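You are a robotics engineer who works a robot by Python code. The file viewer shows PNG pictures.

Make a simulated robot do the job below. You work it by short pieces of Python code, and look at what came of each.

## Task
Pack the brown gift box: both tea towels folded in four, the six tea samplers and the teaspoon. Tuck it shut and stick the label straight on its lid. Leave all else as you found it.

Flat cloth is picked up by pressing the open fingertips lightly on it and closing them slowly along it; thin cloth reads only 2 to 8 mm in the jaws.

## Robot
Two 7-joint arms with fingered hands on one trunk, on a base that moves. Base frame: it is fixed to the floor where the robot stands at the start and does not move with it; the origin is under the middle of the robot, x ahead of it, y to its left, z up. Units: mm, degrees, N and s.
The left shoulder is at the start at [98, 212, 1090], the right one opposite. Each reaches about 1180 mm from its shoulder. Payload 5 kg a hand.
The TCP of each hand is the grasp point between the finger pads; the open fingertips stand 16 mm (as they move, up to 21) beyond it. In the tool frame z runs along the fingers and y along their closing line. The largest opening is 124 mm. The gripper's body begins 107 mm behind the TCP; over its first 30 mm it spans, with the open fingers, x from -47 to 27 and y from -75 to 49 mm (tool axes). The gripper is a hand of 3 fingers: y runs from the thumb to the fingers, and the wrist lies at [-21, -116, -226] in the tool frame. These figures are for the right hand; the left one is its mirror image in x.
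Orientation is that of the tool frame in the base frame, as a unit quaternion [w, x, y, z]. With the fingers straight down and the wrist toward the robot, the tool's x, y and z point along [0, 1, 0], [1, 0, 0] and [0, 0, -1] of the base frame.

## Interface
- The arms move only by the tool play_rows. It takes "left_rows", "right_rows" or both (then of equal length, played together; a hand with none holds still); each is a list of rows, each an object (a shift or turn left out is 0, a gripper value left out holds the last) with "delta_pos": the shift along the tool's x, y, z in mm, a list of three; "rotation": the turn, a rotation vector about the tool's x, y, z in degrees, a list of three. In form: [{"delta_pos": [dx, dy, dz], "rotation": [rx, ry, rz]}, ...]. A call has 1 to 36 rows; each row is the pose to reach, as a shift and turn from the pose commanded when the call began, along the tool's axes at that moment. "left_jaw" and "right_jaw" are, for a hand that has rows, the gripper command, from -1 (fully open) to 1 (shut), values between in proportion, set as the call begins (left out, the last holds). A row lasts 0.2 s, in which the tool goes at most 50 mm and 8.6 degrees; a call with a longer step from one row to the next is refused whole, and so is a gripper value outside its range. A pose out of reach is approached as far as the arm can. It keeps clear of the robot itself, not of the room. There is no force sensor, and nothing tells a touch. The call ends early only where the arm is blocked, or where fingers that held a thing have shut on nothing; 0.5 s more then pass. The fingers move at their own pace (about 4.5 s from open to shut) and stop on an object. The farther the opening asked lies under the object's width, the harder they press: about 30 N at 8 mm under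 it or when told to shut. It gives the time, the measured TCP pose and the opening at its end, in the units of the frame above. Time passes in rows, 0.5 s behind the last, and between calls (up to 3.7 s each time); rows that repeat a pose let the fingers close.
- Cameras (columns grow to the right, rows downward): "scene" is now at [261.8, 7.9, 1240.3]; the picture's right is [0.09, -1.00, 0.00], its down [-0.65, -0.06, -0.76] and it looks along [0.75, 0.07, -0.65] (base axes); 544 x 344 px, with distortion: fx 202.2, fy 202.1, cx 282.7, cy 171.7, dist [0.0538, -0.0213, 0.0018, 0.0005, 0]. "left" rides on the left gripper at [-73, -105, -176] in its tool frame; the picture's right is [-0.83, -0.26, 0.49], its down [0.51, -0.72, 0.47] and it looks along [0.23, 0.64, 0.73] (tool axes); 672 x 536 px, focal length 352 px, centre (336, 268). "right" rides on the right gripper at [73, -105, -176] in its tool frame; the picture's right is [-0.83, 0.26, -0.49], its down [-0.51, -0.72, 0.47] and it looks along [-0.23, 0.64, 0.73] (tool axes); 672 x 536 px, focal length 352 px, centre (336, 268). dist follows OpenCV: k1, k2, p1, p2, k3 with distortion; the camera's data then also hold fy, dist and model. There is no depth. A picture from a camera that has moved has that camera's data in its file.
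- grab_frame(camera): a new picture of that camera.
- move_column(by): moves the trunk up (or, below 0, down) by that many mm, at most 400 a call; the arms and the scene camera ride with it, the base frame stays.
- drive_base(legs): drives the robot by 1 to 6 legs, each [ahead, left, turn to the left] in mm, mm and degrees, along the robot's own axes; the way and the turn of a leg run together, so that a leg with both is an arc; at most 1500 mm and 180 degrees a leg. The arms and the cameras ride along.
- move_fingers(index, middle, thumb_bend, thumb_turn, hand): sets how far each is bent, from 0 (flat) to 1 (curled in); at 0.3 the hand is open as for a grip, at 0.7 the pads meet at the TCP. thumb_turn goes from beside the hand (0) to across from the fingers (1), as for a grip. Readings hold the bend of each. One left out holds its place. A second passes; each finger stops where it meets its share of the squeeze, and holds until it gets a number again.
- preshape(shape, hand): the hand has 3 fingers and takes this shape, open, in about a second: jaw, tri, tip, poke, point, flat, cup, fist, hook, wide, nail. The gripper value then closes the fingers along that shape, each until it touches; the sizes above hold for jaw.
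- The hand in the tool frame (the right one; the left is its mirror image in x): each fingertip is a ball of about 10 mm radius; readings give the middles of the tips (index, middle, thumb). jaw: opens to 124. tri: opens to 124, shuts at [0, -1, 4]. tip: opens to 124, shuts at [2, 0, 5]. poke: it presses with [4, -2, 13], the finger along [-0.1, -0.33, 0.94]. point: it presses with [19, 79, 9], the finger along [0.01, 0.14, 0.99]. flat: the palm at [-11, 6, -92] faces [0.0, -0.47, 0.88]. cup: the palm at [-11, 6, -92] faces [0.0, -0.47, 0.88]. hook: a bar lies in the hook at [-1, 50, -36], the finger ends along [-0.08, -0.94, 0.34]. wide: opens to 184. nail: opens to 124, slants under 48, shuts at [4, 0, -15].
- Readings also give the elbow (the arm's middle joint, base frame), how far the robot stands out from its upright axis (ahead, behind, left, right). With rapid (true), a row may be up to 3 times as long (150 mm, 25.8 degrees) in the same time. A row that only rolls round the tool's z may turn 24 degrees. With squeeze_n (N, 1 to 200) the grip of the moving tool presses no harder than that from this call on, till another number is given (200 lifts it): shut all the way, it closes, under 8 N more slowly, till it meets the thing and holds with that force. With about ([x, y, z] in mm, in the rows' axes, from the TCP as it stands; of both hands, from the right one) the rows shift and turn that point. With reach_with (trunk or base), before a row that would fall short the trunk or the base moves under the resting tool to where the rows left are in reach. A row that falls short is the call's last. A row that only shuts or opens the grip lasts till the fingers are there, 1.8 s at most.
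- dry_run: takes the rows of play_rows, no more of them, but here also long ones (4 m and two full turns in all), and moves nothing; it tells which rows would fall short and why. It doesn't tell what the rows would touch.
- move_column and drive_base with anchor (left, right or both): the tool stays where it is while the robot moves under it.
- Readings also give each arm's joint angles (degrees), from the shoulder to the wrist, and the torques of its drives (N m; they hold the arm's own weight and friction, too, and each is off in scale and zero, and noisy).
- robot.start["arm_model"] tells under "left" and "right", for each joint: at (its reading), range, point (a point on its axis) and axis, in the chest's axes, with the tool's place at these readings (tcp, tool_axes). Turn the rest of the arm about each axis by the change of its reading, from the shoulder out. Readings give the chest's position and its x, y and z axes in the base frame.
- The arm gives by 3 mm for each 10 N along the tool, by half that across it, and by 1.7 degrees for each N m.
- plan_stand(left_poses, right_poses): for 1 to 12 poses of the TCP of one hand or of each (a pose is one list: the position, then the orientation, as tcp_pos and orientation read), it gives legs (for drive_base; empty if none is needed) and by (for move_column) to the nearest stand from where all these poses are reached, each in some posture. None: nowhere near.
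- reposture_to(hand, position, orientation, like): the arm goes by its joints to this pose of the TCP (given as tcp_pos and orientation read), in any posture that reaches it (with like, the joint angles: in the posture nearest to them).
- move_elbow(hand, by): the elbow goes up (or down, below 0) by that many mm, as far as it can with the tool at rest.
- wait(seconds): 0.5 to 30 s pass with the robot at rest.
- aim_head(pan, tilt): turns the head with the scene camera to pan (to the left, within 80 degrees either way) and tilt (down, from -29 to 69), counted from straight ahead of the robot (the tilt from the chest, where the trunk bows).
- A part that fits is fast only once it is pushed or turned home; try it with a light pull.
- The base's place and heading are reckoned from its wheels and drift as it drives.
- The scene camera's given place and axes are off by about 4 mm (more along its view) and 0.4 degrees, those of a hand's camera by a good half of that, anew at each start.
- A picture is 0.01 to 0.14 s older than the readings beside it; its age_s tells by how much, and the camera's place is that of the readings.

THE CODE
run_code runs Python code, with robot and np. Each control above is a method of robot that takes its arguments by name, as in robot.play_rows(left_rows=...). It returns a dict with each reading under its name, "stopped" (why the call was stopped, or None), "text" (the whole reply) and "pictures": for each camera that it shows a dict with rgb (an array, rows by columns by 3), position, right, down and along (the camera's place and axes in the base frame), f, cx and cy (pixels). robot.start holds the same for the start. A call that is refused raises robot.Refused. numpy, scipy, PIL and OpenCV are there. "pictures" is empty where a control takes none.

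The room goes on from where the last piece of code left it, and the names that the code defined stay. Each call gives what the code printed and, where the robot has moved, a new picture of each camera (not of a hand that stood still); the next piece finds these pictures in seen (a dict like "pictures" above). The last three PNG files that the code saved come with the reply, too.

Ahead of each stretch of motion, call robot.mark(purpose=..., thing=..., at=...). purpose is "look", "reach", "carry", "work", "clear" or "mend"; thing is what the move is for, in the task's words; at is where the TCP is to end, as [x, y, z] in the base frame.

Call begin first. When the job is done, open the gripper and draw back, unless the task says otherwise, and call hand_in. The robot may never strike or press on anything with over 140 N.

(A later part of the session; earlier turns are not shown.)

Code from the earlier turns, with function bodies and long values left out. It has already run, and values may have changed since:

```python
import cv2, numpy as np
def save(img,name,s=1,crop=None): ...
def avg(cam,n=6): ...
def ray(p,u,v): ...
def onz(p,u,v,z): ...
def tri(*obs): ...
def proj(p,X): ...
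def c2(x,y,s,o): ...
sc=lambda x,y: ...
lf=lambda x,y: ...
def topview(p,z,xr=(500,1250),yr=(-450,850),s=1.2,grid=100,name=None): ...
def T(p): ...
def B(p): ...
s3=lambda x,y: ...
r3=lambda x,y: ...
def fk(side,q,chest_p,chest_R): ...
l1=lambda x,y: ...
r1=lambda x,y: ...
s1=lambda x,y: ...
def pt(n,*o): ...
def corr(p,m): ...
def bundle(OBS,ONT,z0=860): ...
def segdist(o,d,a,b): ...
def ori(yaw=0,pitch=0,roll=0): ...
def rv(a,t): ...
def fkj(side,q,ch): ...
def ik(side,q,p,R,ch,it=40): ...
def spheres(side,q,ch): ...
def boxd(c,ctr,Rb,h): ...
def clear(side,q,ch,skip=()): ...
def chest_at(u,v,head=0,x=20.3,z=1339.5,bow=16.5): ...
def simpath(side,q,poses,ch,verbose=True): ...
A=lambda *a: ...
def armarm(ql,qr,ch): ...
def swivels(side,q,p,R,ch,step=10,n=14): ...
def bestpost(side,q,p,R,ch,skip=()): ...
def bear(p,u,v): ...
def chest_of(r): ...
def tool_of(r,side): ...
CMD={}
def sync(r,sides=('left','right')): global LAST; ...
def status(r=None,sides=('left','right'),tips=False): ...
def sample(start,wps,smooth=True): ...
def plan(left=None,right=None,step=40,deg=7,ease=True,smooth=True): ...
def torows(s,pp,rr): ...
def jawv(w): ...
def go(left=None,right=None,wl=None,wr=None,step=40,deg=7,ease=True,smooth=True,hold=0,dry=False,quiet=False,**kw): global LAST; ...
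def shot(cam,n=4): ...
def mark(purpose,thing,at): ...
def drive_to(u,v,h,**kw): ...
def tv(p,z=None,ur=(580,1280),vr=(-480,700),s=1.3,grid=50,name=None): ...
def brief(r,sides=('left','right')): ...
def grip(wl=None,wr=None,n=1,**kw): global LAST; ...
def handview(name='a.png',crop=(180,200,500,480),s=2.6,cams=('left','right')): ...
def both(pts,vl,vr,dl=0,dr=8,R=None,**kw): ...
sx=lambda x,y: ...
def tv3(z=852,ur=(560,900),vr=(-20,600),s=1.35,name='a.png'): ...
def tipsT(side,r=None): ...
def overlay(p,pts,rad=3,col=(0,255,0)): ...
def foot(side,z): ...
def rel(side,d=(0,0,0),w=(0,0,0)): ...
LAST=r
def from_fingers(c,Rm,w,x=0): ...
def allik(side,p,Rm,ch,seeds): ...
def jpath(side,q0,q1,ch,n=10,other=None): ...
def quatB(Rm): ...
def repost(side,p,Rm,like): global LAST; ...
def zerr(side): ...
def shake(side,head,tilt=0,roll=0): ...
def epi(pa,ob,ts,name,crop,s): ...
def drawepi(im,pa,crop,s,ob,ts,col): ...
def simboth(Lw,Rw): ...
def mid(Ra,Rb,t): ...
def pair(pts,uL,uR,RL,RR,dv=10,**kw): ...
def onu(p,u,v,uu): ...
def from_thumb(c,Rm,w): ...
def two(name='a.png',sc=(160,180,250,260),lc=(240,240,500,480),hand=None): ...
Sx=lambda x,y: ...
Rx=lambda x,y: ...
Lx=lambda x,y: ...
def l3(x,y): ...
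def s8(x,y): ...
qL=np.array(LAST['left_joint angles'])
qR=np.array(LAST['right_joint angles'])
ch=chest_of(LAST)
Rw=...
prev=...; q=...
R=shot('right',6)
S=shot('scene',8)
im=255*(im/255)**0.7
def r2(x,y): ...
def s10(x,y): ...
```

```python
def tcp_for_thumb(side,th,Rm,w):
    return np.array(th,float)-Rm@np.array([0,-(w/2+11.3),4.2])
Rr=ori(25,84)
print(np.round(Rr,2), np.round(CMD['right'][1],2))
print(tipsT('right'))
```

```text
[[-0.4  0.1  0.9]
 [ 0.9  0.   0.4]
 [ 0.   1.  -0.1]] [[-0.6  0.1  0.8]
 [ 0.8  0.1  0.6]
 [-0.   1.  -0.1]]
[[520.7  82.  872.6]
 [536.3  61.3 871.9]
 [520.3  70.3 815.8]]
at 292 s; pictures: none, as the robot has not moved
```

```python
mark("mend","red tea towel",(567,172,872))
W=[(tcp_for_thumb('right',p,Rr,36),Rr) for p in [(553,150,797),(597,175,797),(592,174,808),(580,173,826),(568,172,842)]]
print(go(right=W,dry=True)['text'][:60])
r=go(right=W[:1],step=30,quiet=True,ease=False)
r=go(right=W[1:],step=10,smooth=False,ease=False)
print(tipsT('right'))
R=shot('right',5); S=shot('scene',8)
im=R['rgb'].astype(float); im=255*(im/255)**0.7
save(im.astype(np.uint8),'r.png',3,(120,200,480,500))
save(S['rgb'],'s.png',10,(220,180,310,270))
```

```text
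6 rows: every row is in reach
every row is in reach
right fingertips at the last pose, as 
t 295.7 stopped None base [168.2, -23.2, 20.7] chest [ 181.4  -56.9 1339.6]
right tcp [567.3 171.2 872.5] err [ 0.3 -0.3  0.9] [ 0.1 -0.2 -0.2] w 37.8 elb [ 423.3 -367.8  905. ] q [  38.   20.  -95.   99. -103.  -84.  108.] {'sign': (126, 'elbow'), 'bfront': (365, 'elbow'), 'bright': (365, 'elbow')}
[[570.2 183.  899.9]
 [581.2 159.7 899.4]
 [567.  171.7 843.1]]
at 296 s; pictures: scene, right, r.png, s.png
```

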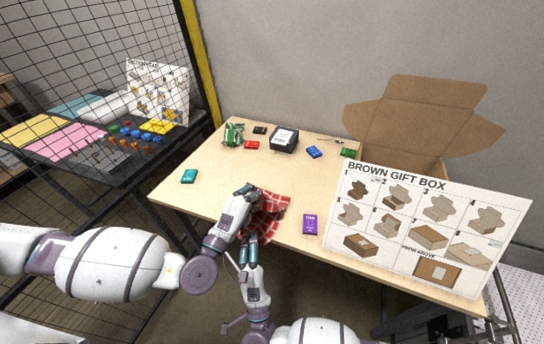

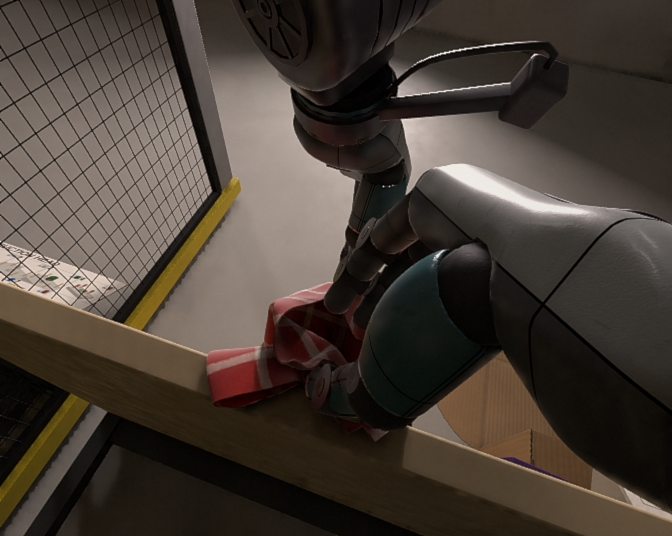

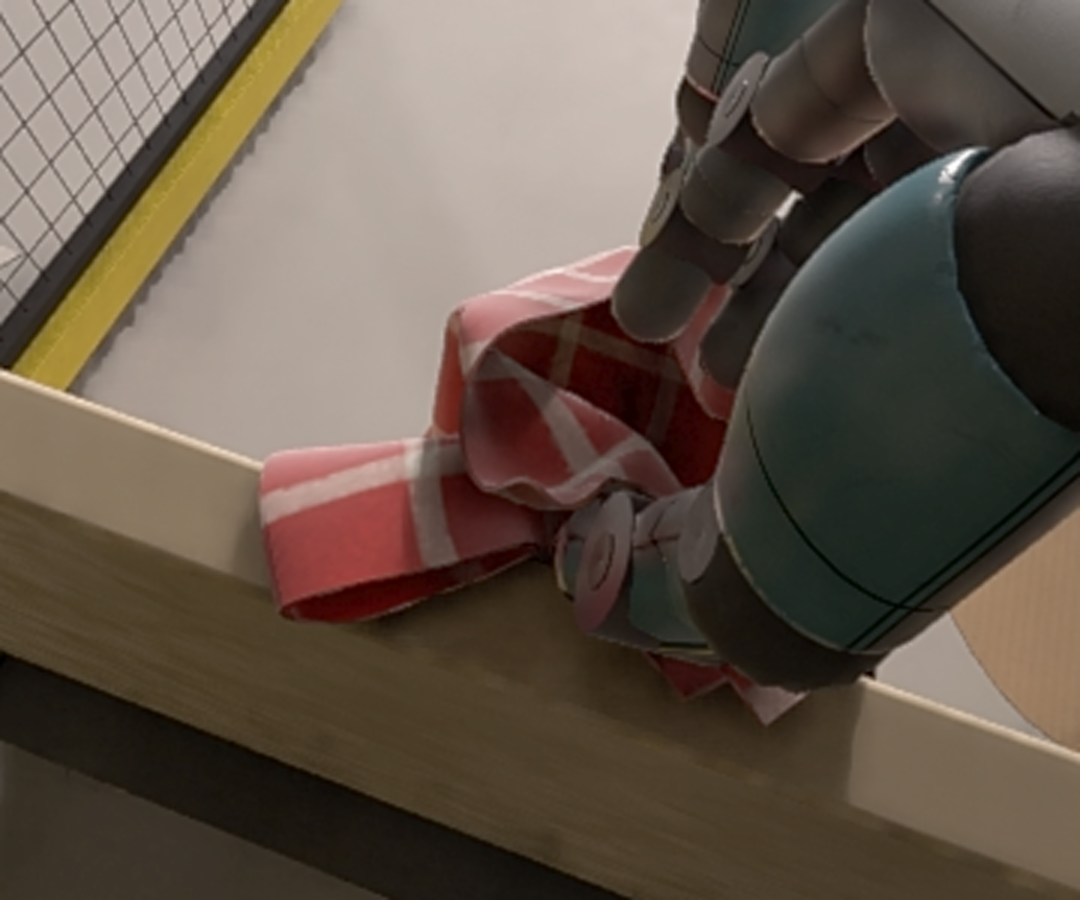

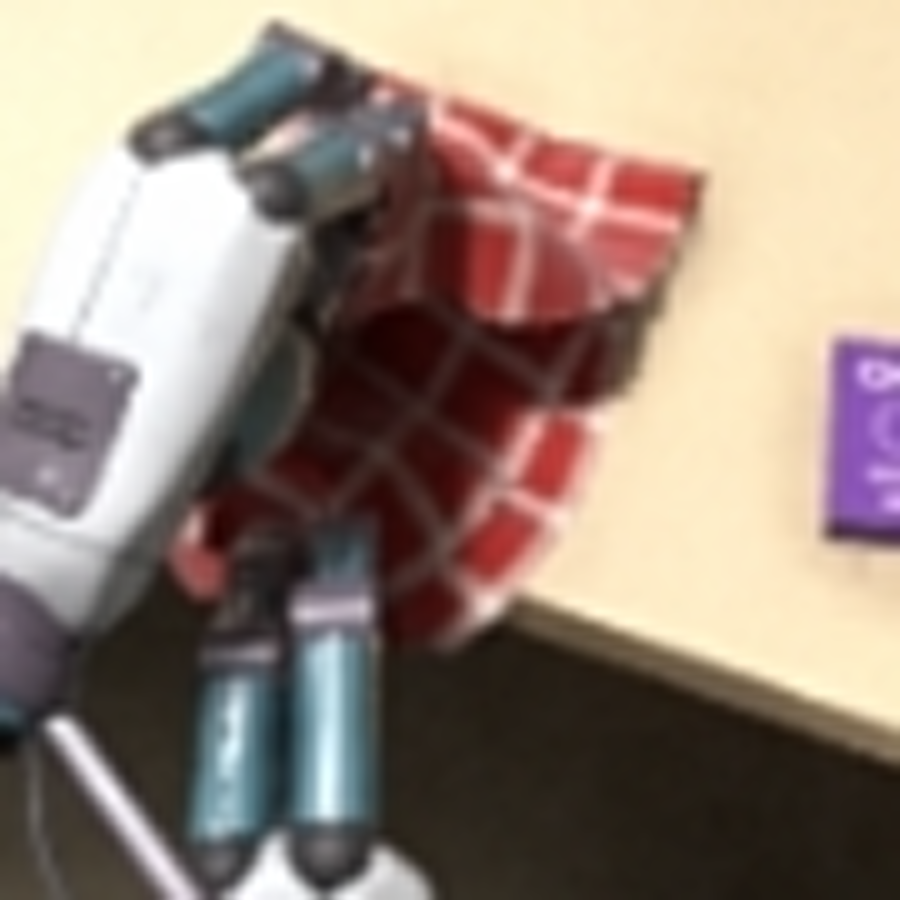

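```python
R=shot('right',10)
im=R['rgb'].astype(float); im=255*(im/255)**0.6
save(im.astype(np.uint8),'r.png',10,(255,315,365,415))
L=shot('left',4)
print(T(R['position']))
for nm,(x,y) in dict(corner=(300,369),e1=(320,359),e2=(336,354),h1=(280,360)).items():
    print(nm,[np.round(T(onz(R,x,y,z))) for z in (845,852,860,868)])
```

```text
[364.4 160.1 782.9]
corner [array([562., 187., 845.]), array([585., 190., 852.]), array([610., 193., 860.]), array([635., 197., 868.])]
e1 [array([536., 176., 845.]), array([556., 178., 852.]), array([578., 180., 860.]), array([600., 182., 868.])]
e2 [array([523., 168., 845.]), array([541., 169., 852.]), array([561., 170., 860.]), array([582., 171., 868.])]
h1 [array([559., 199., 845.]), array([581., 203., 852.]), array([606., 208., 860.]), array([631., 213., 868.])]
at 296 s; pictures: r.png
```

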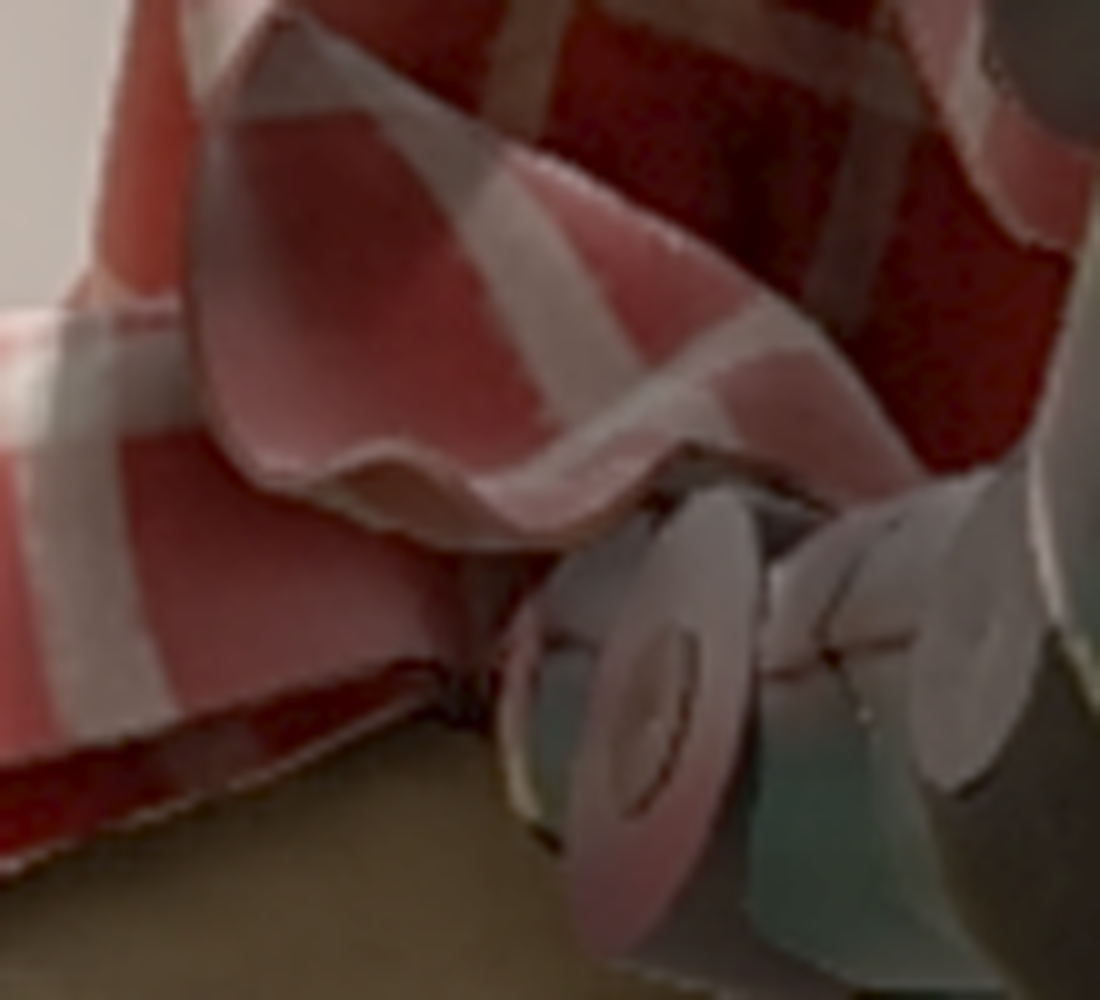

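```python
p=tcp_for_thumb('right',(578,170,842),Rr,37)
r=go(right=[(p,Rr)],step=6,ease=False,quiet=True)
r=go(right=[(tcp_for_thumb('right',(578,170,843),Rr,0),Rr)],wr=0,step=2.5,ease=False,hold=2)
brief(r,['right'])
R=shot('right',5); S=shot('scene',8)
im=R['rgb'].astype(float); im=255*(im/255)**0.7
save(im.astype(np.uint8),'r.png',4,(180,240,450,460))
save(S['rgb'],'s.png',10,(220,180,310,270))
```

```text
t 299.3 stopped None base [168.3, -23.2, 20.7] chest [ 181.6  -56.8 1339.6]
right tcp [576.  168.3 855.2] err [ 0.7 -0.4  0.5] [ 0.1 -0.1 -0.3] w 0.0 elb [ 422.3 -366.6  905.1] q [  38.   20.  -95.   97. -104.  -84.  111.] {'sign': (127, 'elbow'), 'bfront': (365, 'elbow'), 'bright': (366, 'elbow')}
right cmd [575.3 168.7 854.7] err [ 0.7 -0.4  0.5] [ 0.1 -0.1 -0.3] w 0.0 [[11.7, 1.8, 5.0], [-16.6, 2.2, 4.7], [0.8, -10.3, 4.4]] [14.52, -3.17, 7.22, 12.04, -1.24, -1.09, 0.15]
at 300 s; pictures: scene, right, r.png, s.png
```

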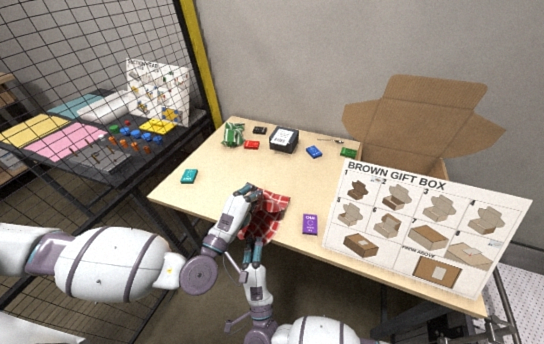

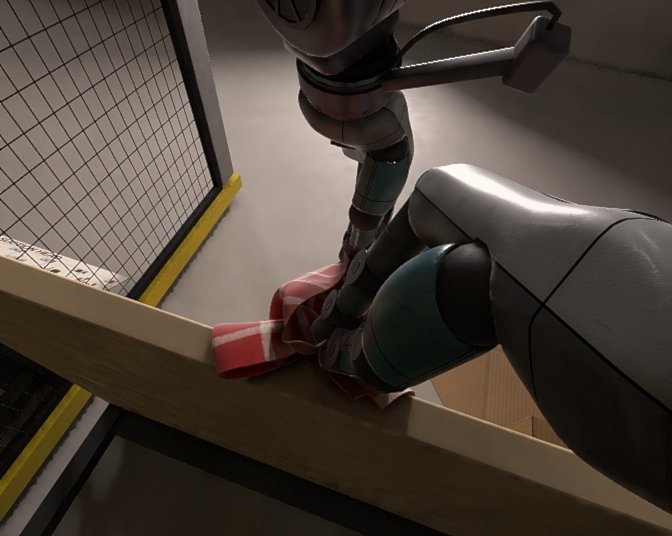

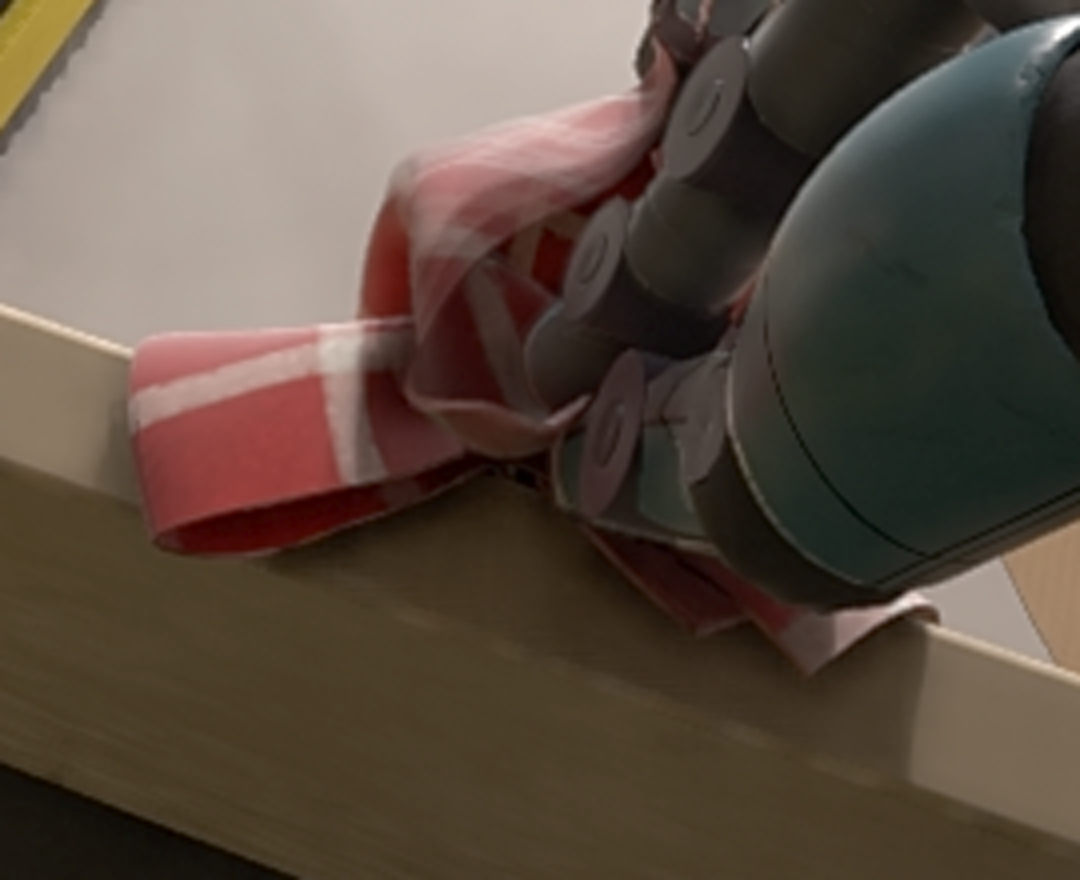

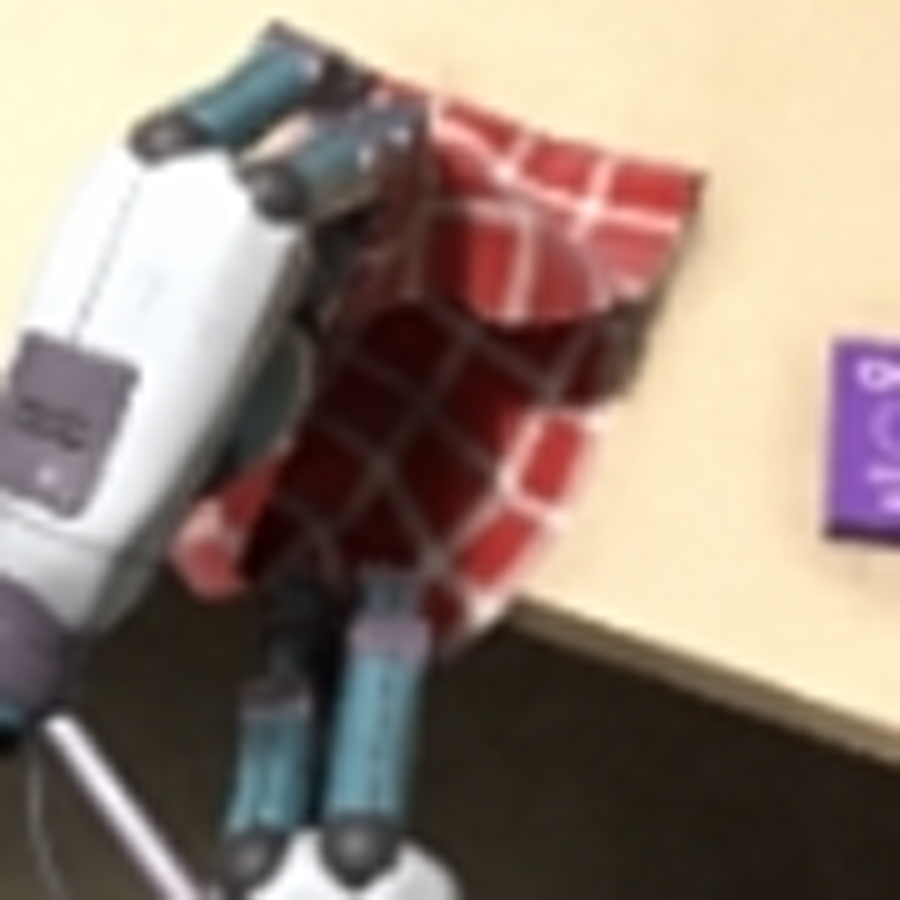

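```python
W=[(A(590,152,888),ori(35,84)),(A(594,124,872),ori(46,84))]
print(go(right=W,dry=True)['text'][:60])
r=go(right=W,step=14)
R=shot('right',5); S=shot('scene',8)
im=R['rgb'].astype(float); im=255*(im/255)**0.7
save(im.astype(np.uint8),'r.png',4,(150,220,450,460))
save(S['rgb'],'s.png',10,(220,180,310,270))
tv(S,855,(520,850),(50,330),3,50,'tvs.png')
```

```text
5 rows: every row is in reach
every row is in reach
right fingertips at the last pose, as 
t 301.8 stopped None base [168.3, -23.2, 20.7] chest [ 181.6  -56.8 1339.8]
right tcp [594.5 123.3 872.5] err [ 0.5 -0.7  0.5] [-0.2 -0.1 -0.2] w 0.0 elb [ 487.6 -457.3  976. ] q [  49.   33. -101.  104. -107.  -73.  130.] {'sign': (83, 'fore'), 'bfront': (304, 'elbow'), 'bright': (304, 'elbow')}
at 302 s; pictures: scene, right, r.png, s.png, tvs.png
```

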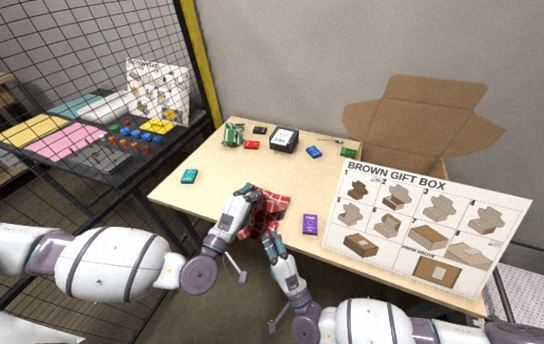

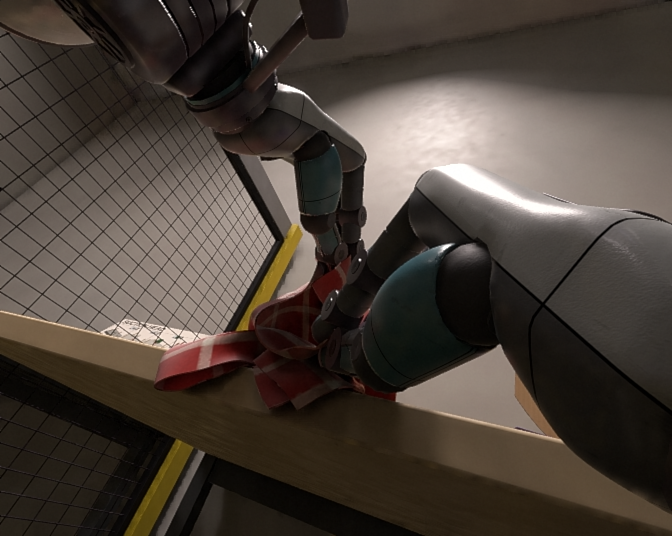

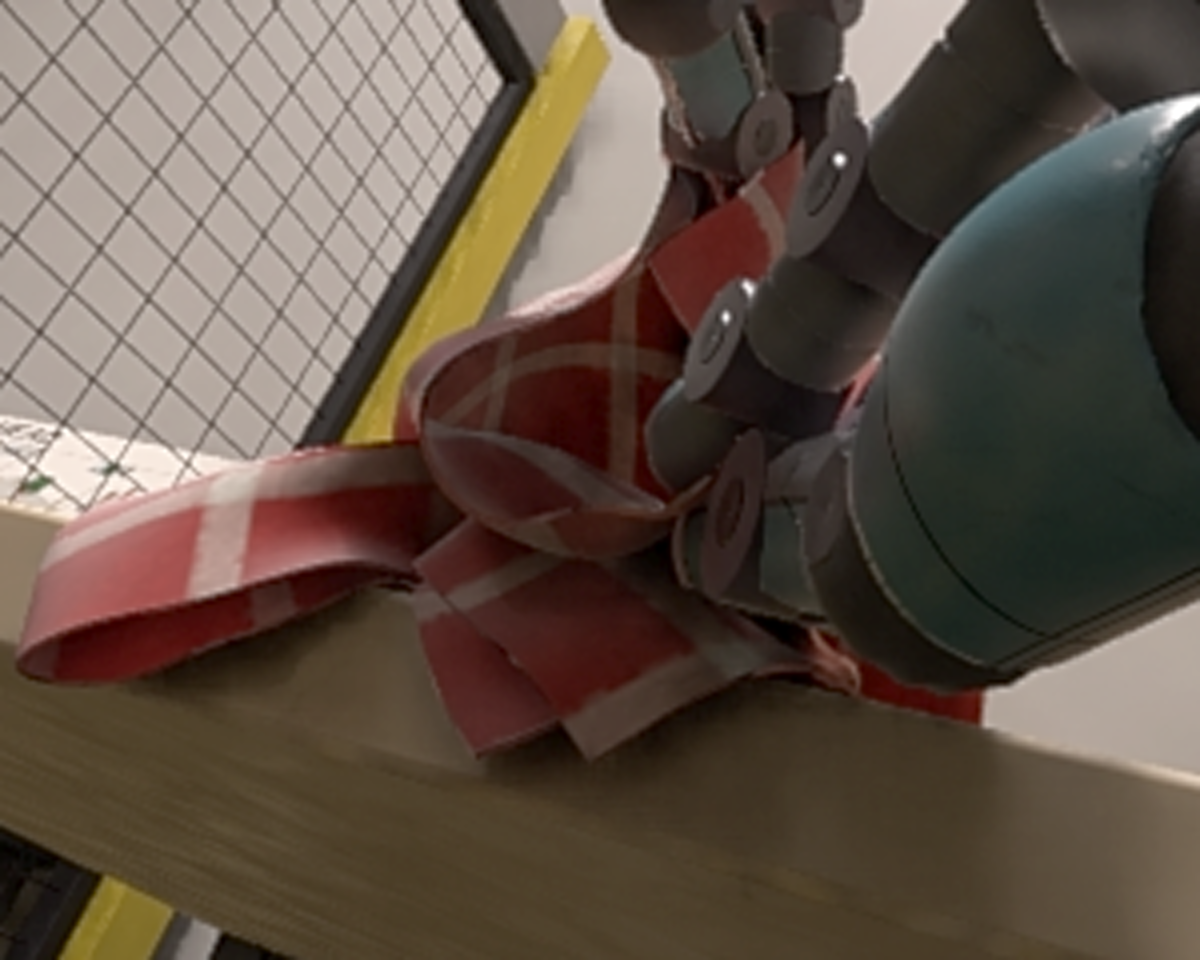

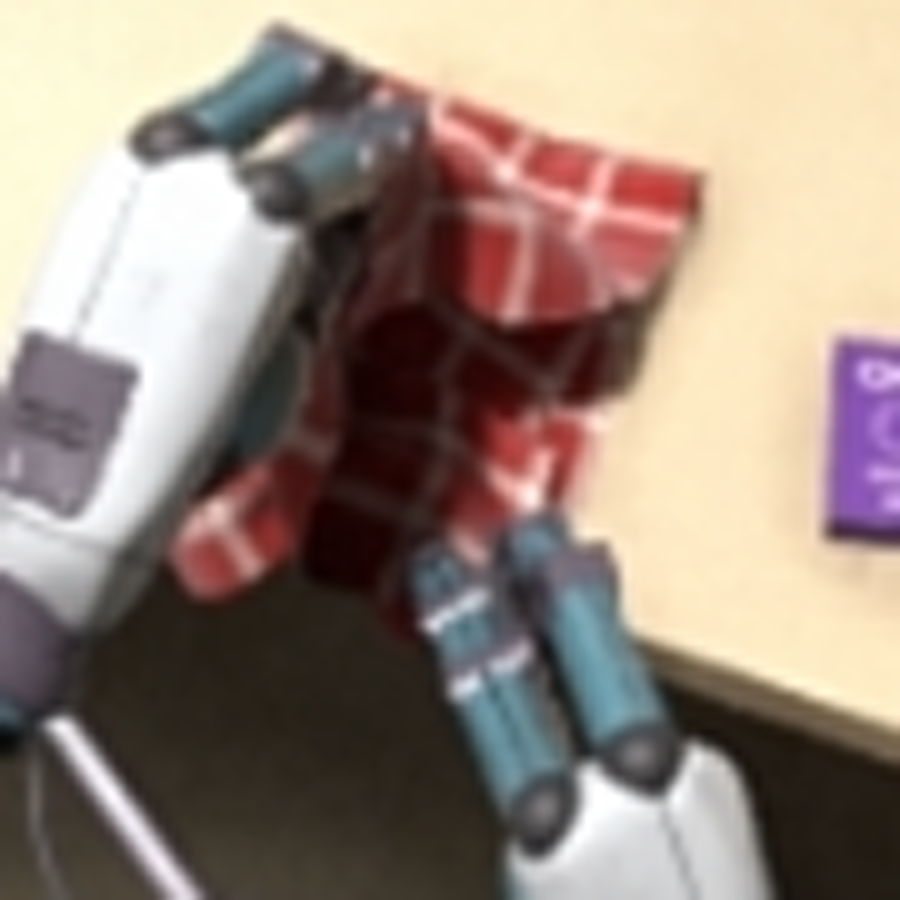

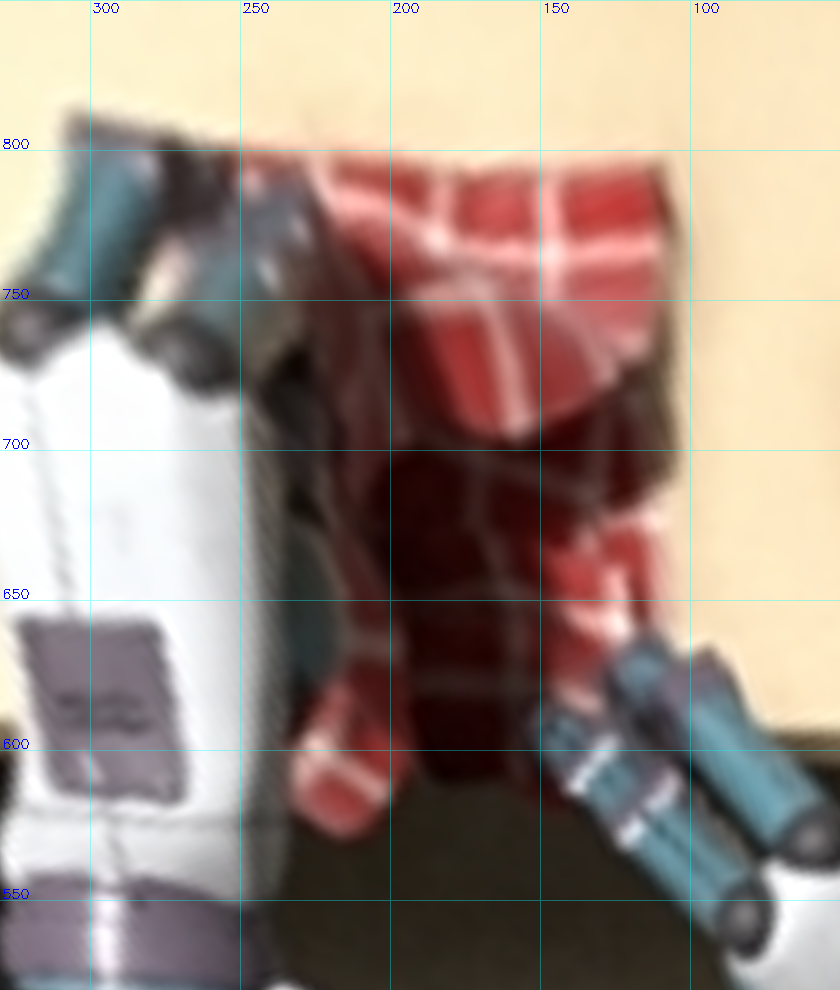

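```python
qL=np.array(LAST['left_joint angles']); ch=chest_of(LAST)
Lw=[(A(740,186,1045),ori(-5,52)),(A(840,190,1035),ori(-8,40)),(A(920,192,965),ori(-10,32)),(A(952,194,912),ori(-10,30))]
simpath('left',qL,Lw,ch)
print(go(left=Lw,dry=True)['text'][:80])
```

```text
left [ 740.  186. 1045.] err 0 q [ 78.  66. -99. 136. -40. -62. 106.] elb [ 295.  603. 1221.] {'fence': (37, 'elbow'), 'table': (183, 'thumb'), 'sign': (225, 'knuckle')}
left [ 840.  190. 1035.] err 0 q [ 89.  60. -98. 124. -15. -49.  97.] elb [ 357.  587. 1249.] {'fence': (53, 'elbow'), 'table': (194, 'thumb'), 'sign': (201, 'cam')}
left [920. 192. 965.] err 0 q [  91.   51. -101.  108.   -6.  -38.   93.] elb [ 420.  552. 1243.] {'fence': (88, 'elbow'), 'table': (137, 'thumb'), 'disp': (141, 'knuckle')}
left [952. 194. 912.] err 0 q [  89.   47. -101.   99.   -7.  -35.   95.] elb [ 445.  529. 1220.] {'disp': (80, 'knuckle'), 'table': (87, 'thumb'), 'fence': (111, 'elbow')}
10 rows: every row is in reach
every row is in reach
left fingertips at the last pose, as now bent (base frame)
at 302 s; pictures: scene
```

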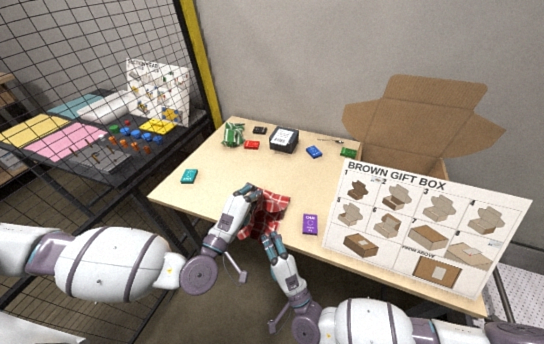

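```python
mark("mend","red tea towel",(952,194,912))
r=go(right=[(A(594,124,878),ori(46,84))],wr=24,hold=3,quiet=True)
Rw=[(A(560,92,880),ori(44,84)),(A(545,85,868),ori(42,84)),(A(540,85,858),ori(40,84)),(A(540,85,852),ori(38,84))]
r=go(right=Rw[:1],quiet=True,ease=False,step=25)
r=go(left=Lw,right=[Rw[1],Rw[2],Rw[3],Rw[3]],wr=45,step=36)
R=shot('right',5); S=shot('scene',8)
im=R['rgb'].astype(float); im=255*(im/255)**0.7
save(im.astype(np.uint8),'r.png',4,(120,250,420,460))
save(S['rgb'],'s.png',7,(210,140,330,265))
```

```text
t 306.7 stopped None base [168.3, -23.2, 20.7] chest [ 181.2  -57.  1340.3]
left tcp [951.9 194.4 912.6] err [-0.1  0.4  0.6] [ 0.  -0.1 -0.1] w 0.0 elb [ 446.4  528.6 1224.1] q [  89.   47. -102.   99.   -8.  -35.   96.] {'disp': (81, 'knuckle'), 'fence': (111, 'elbow'), 'sign': (174, 'cam')}
right tcp [541.3  85.  852.7] err [ 1.3 -0.   0.7] [ 0.2 -0.2  0.2] w 44.2 elb [ 440.3 -469.3  954.2] q [  42.   34. -102.  105. -109.  -81.  122.] {'sign': (127, 'elbow'), 'bfront': (352, 'elbow'), 'bright': (352, 'elbow')}
at 307 s; pictures: scene, right, left, r.png, s.png
```

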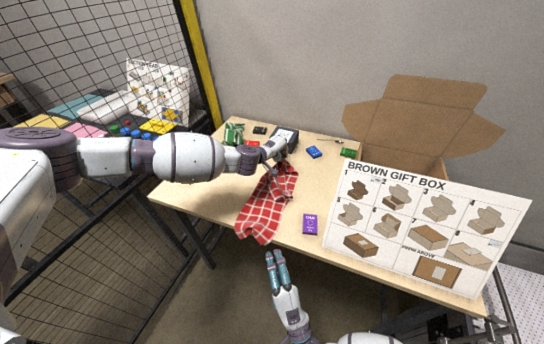

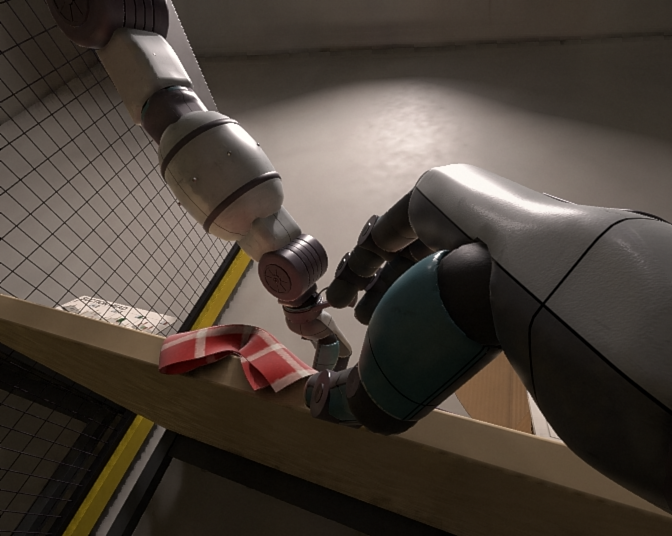

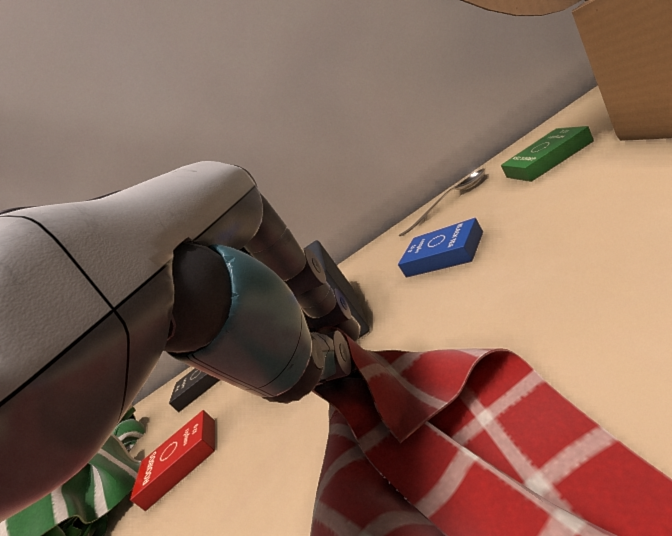

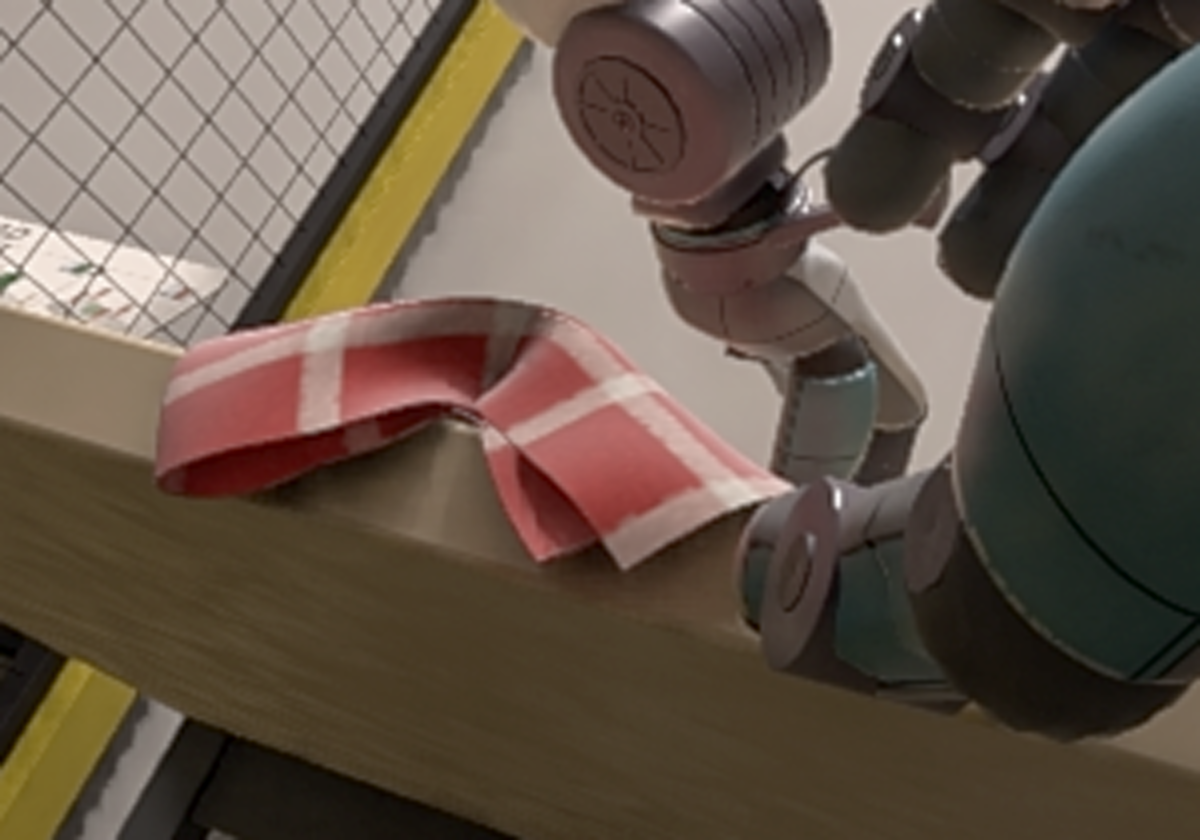

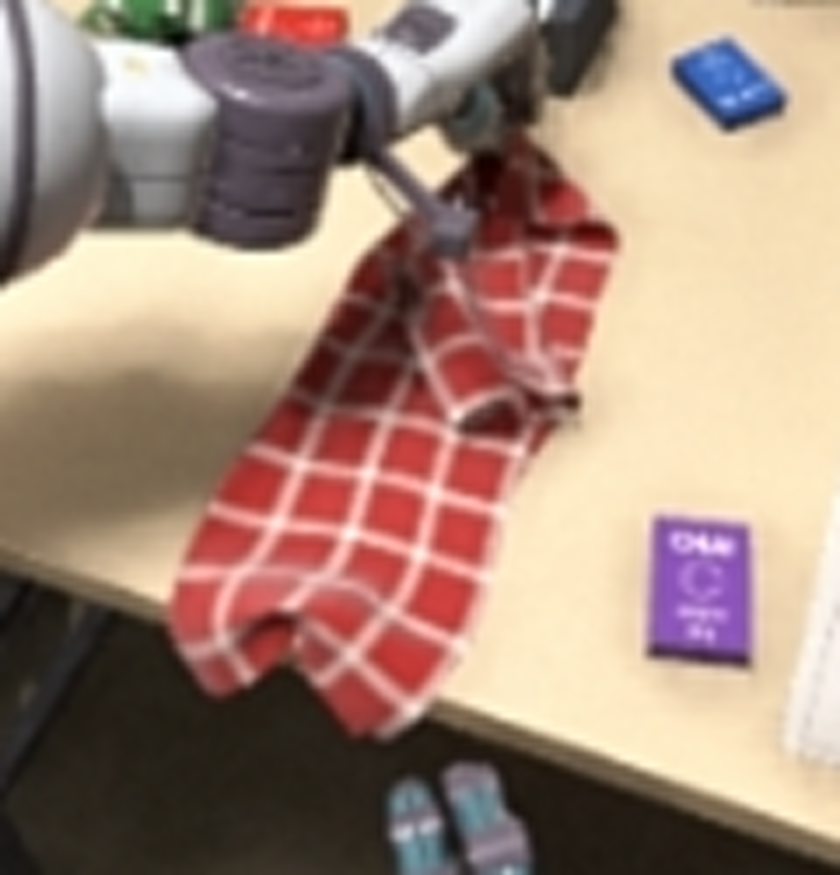

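```python
def rr(x,y): return (120+x/4-0.38,250+y/4-0.38)
def ss(x,y): return (210+x/7-0.43,140+y/7-0.43)
for nm,a,b in [('fold corner',rr(160,485),ss(212,695)),('Bin corner',rr(624,570),ss(378,738)),('Bin x1 edge',rr(735,498),ss(412,712)),('stripe1 hem',rr(320,428),ss(252,683)),('stripe3 x1',rr(632,385),ss(352,660)),('fold edge x1',rr(170,405),ss(188,665))]:
    pt(nm,(R,*a),(S,*b))
print([np.round(onu(R,*rr(542,562),u)) for u in (592,600)])
tv(S,853,(520,1000),(30,330),2,50,'tvs.png')
qL=np.array(LAST['left_joint angles']); qR=np.array(LAST['right_joint angles']); ch=chest_of(LAST)
Lw=[(A(940,205,960),ori(-12,34)),(A(800,235,985),ori(-22,50)),(A(640,255,950),ori(-32,70)),(A(545,270,890),ori(-38,82)),(A(540,272,855),ori(-38,84))]
simpath('left',qL,Lw,ch)
print(go(left=Lw,dry=True)['text'][:80])
```

```text
fold corner [588.6 230.4 813.9] [0.7, 0.7]
Bin corner [592.4 136.3 824.8] [2.4, 2.4]
Bin x1 edge [600.7 122.5 845.2] [0.8, 0.8]
stripe1 hem [592.7 207.1 834.2] [0.6, 0.6]
stripe3 x1 [606.9 155.4 864.7] [0.6, 0.6]
fold edge x1 [592.6 243.1 830.4] [0.4, 0.4]
[array([592., 149., 822.]), array([600., 153., 823.])]
left [940. 205. 960.] err 0 q [  90.   51. -100.  104.  -11.  -33.   96.] elb [ 420.  550. 1238.] {'fence': (90, 'elbow'), 'disp': (124, 'knuckle'), 'table': (129, 'thumb')}
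left [800. 235. 985.] err 0 q [ 65.  68. -80. 117. -63. -26. 129.] elb [ 256.  606. 1198.] {'fence': (34, 'elbow'), 'table': (127, 'thumb'), 'disp': (263, 'knuckle')}
left [640. 255. 950.] err 0 q [  48.   76.  -84.  115. -117.  -56.  169.] elb [ 175.  617. 1206.] {'fence': (23, 'elbow'), 'table': (70, 'thumb'), 'sign': (332, 'knuckle')}
left [545. 270. 890.] err 0 q [  62.   70. -116.  103. -125.  -86.  170.] elb [ 222.  608. 1187.] {'fence': (32, 'elbow'), 'table': (108, 'thumb'), 'sign': (373, 'knuckle')}
left [540. 272. 855.] err 0 q [  59.   65. -116.   96. -125.  -91.  170.] elb [ 239.  594. 1156.] {'fence': (46, 'elbow'), 'table': (100, 'knuckle'), 'sign': (373, 'knuckle')}
14 rows: every row is in reach
every row is in reach
left fingertips at the last pose, as now bent (base frame)
at 307 s; pictures: scene, tvs.png
```

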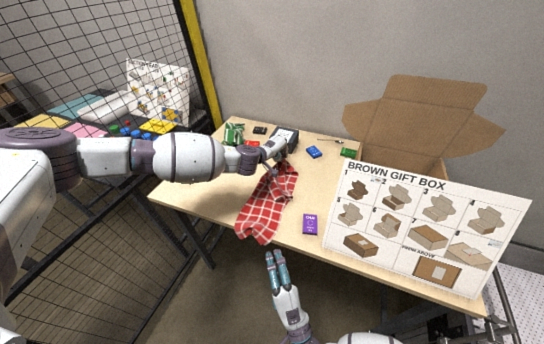

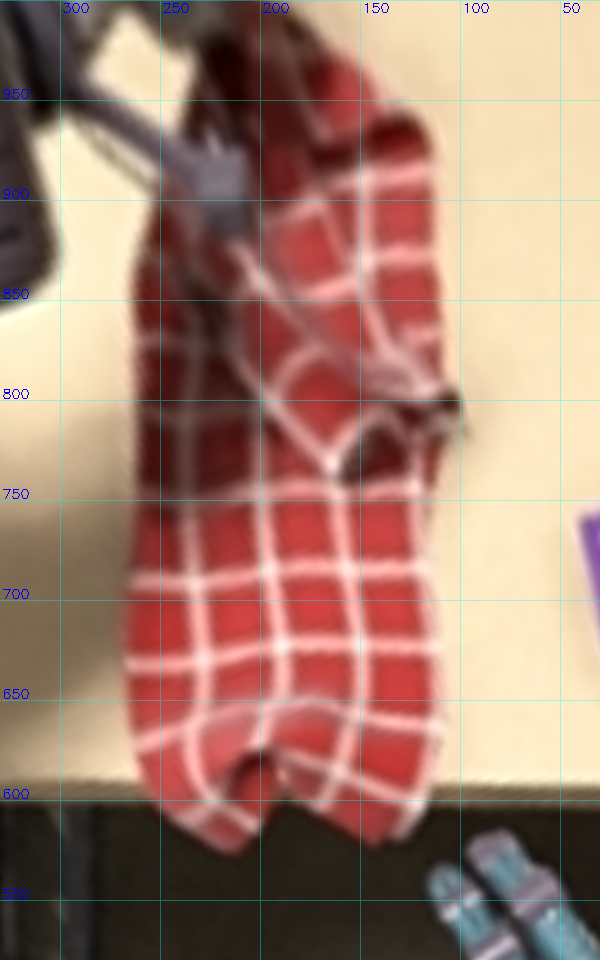

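```python
Lw=[(A(940,205,960),ori(-12,34)),(A(800,228,985),ori(-18,50)),(A(640,245,950),ori(-22,70)),(A(548,262,890),ori(-24,82)),(A(545,265,845),ori(-24,84))]
simpath('left',qL,Lw,ch)
mark("mend","red tea towel",(545,265,845))
r=go(left=[(A(952,194,916),ori(-10,30))],wl=24,hold=3,quiet=True)
r=go(left=Lw,wl=55,step=45,deg=8)
L=shot('left',5); S=shot('scene',6)
im=L['rgb'].astype(float); im=255*(im/255)**0.7
save(im.astype(np.uint8),'l.png',3,(250,250,600,480))
```

```text
left [940. 205. 960.] err 0 q [  90.   51. -100.  104.  -11.  -33.   96.] elb [ 420.  550. 1238.] {'fence': (90, 'elbow'), 'disp': (124, 'knuckle'), 'table': (129, 'thumb')}
left [800. 228. 985.] err 0 q [ 68.  67. -86. 119. -55. -33. 122.] elb [ 268.  605. 1202.] {'fence': (35, 'elbow'), 'table': (127, 'thumb'), 'sign': (264, 'knuckle')}
left [640. 245. 950.] err 0 q [  50.   74.  -90.  120. -103.  -60.  152.] elb [ 184.  614. 1197.] {'fence': (26, 'elbow'), 'table': (75, 'thumb'), 'sign': (314, 'knuckle')}
left [548. 262. 890.] err 0 q [  41.   70.  -94.  108. -119.  -83.  158.] elb [ 175.  600. 1155.] {'fence': (40, 'elbow'), 'table': (117, 'thumb'), 'sign': (354, 'knuckle')}
left [545. 265. 845.] err 0 q [  40.   65.  -95.  100. -120.  -88.  160.] elb [ 187.  583. 1118.] {'fence': (57, 'elbow'), 'table': (104, 'knuckle'), 'sign': (353, 'knuckle')}
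t 311.5 stopped None base [168.2, -23.2, 20.7] chest [ 181.5  -57.  1339.7]
left tcp [544.6 265.  845.1] err [-0.4 -0.   0.1] [-0.1  0.  -0.1] w 53.0 elb [ 189.1  582.9 1119. ] q [  40.   65.  -96.  100. -120.  -88.  160.] {'fence': (57, 'elbow'), 'sign': (353, 'knuckle'), 'disp': (520, 'knuckle')}
at 312 s; pictures: scene, left, l.png
```

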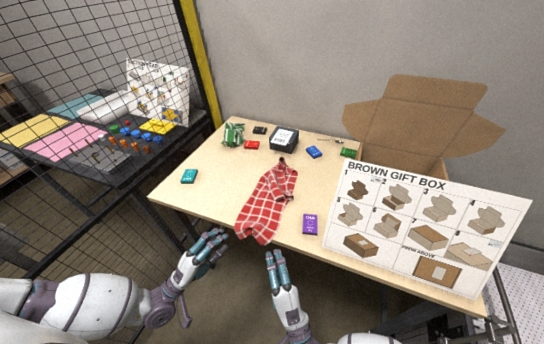

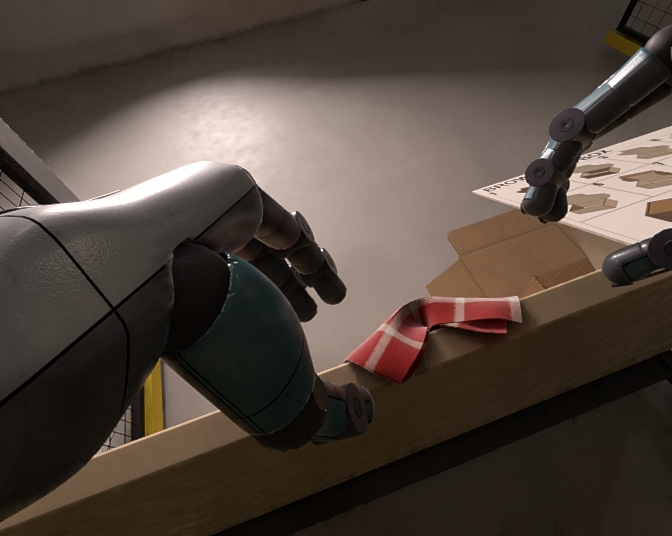

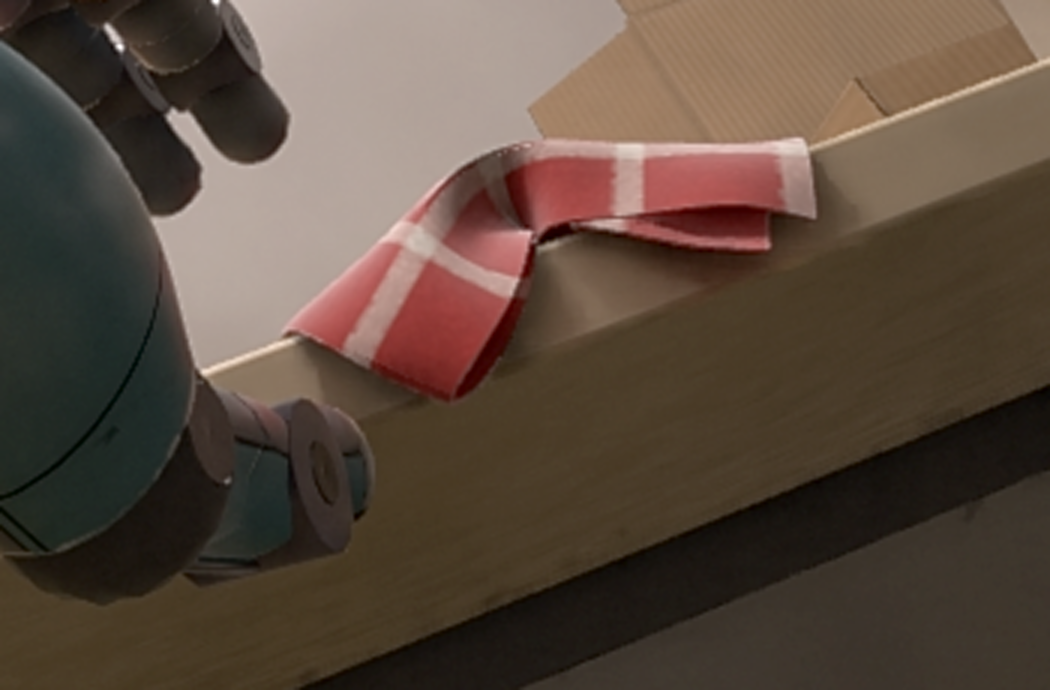

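```python
def tcp_for_fingers(side,F,Rm,w):
    sx=-3.6 if side=='right' else 3.6
    return np.array(F,float)-Rm@np.array([sx,w/2+10.5,4.7])
RL=ori(-24,84); RR=ori(34,84)
qL=np.array(LAST['left_joint angles']); qR=np.array(LAST['right_joint angles']); ch=chest_of(LAST)
Lw=[(tcp_for_fingers('left',(575,252,882),RL,54),RL),(tcp_for_fingers('left',(617,245,882),RL,54),RL),(tcp_for_fingers('left',(617,245,861),RL,54),RL)]
Rw=[(tcp_for_fingers('right',(575,120,882),RR,54),RR),(tcp_for_fingers('right',(617,138,882),RR,54),RR),(tcp_for_fingers('right',(617,138,861),RR,54),RR)]
simboth(Lw,Rw)
print(go(left=Lw,right=Rw,dry=True)['text'][:600])
```

```text
left [565.7 252.2 845.2] err 0 q [  42.   63.  -95.  100. -119.  -86.  159.] elb [ 200.  578. 1110.] {'fence': (62, 'elbow'), 'table': (84, 'knuckle'), 'sign': (333, 'knuckle')}
right [565.9 118.2 845.2] err 0 q [  41.   29.  -99.  101. -106.  -81.  119.] elb [ 440. -432.  935.] {'table': (76, 'knuckle'), 'sign': (119, 'elbow'), 'bfront': (349, 'elbow')}
   gap (135, 'cam', 'cam') sep 134
left [607.7 245.2 845.2] err 0 q [  44.   61.  -94.   98. -118.  -83.  160.] elb [ 219.  570. 1100.] {'table': (44, 'knuckle'), 'fence': (70, 'elbow'), 'sign': (313, 'knuckle')}
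right [607.9 136.2 845.2] err 0 q [  43.   27.  -97.   98. -104.  -79.  122.] elb [ 458. -415.  938.] {'table': (37, 'knuckle'), 'sign': (104, 'elbow'), 'bfront': (330, 'elbow')}
   gap (110, 'cam', 'cam') sep 109
left [607.7 245.2 824.2] err 0 q [  43.   59.  -94.   95. -118.  -84.  161.] elb [ 224.  562. 1086.] {'table': (39, 'knuckle'), 'fence': (78, 'elbow'), 'sign': (312, 'knuckle')}
right [607.9 136.2 824.2] err 0 q [  43.   26.  -98.   94. -105.  -81.  124.] elb [ 455. -408.  933.] {'table': (31, 'knuckle'), 'sign': (105, 'elbow'), 'bfront': (334, 'elbow')}
   gap (110, 'cam', 'cam') sep 109
4 rows: every row is in reach
every row is in reach
left fingertips at the last pose, as now bent (base frame): [[553.0, 351.0, 860.0], [559.0, 375.0, 860.0], [546.0, 362.0, 786.0]]
right fingertips at the last pose, as now bent (base frame): [[568.0, 267.0, 856.0], [586.0, 249.0, 856.0], [569.0, 254.0, 792.0]]
at 312 s; pictures: scene
```

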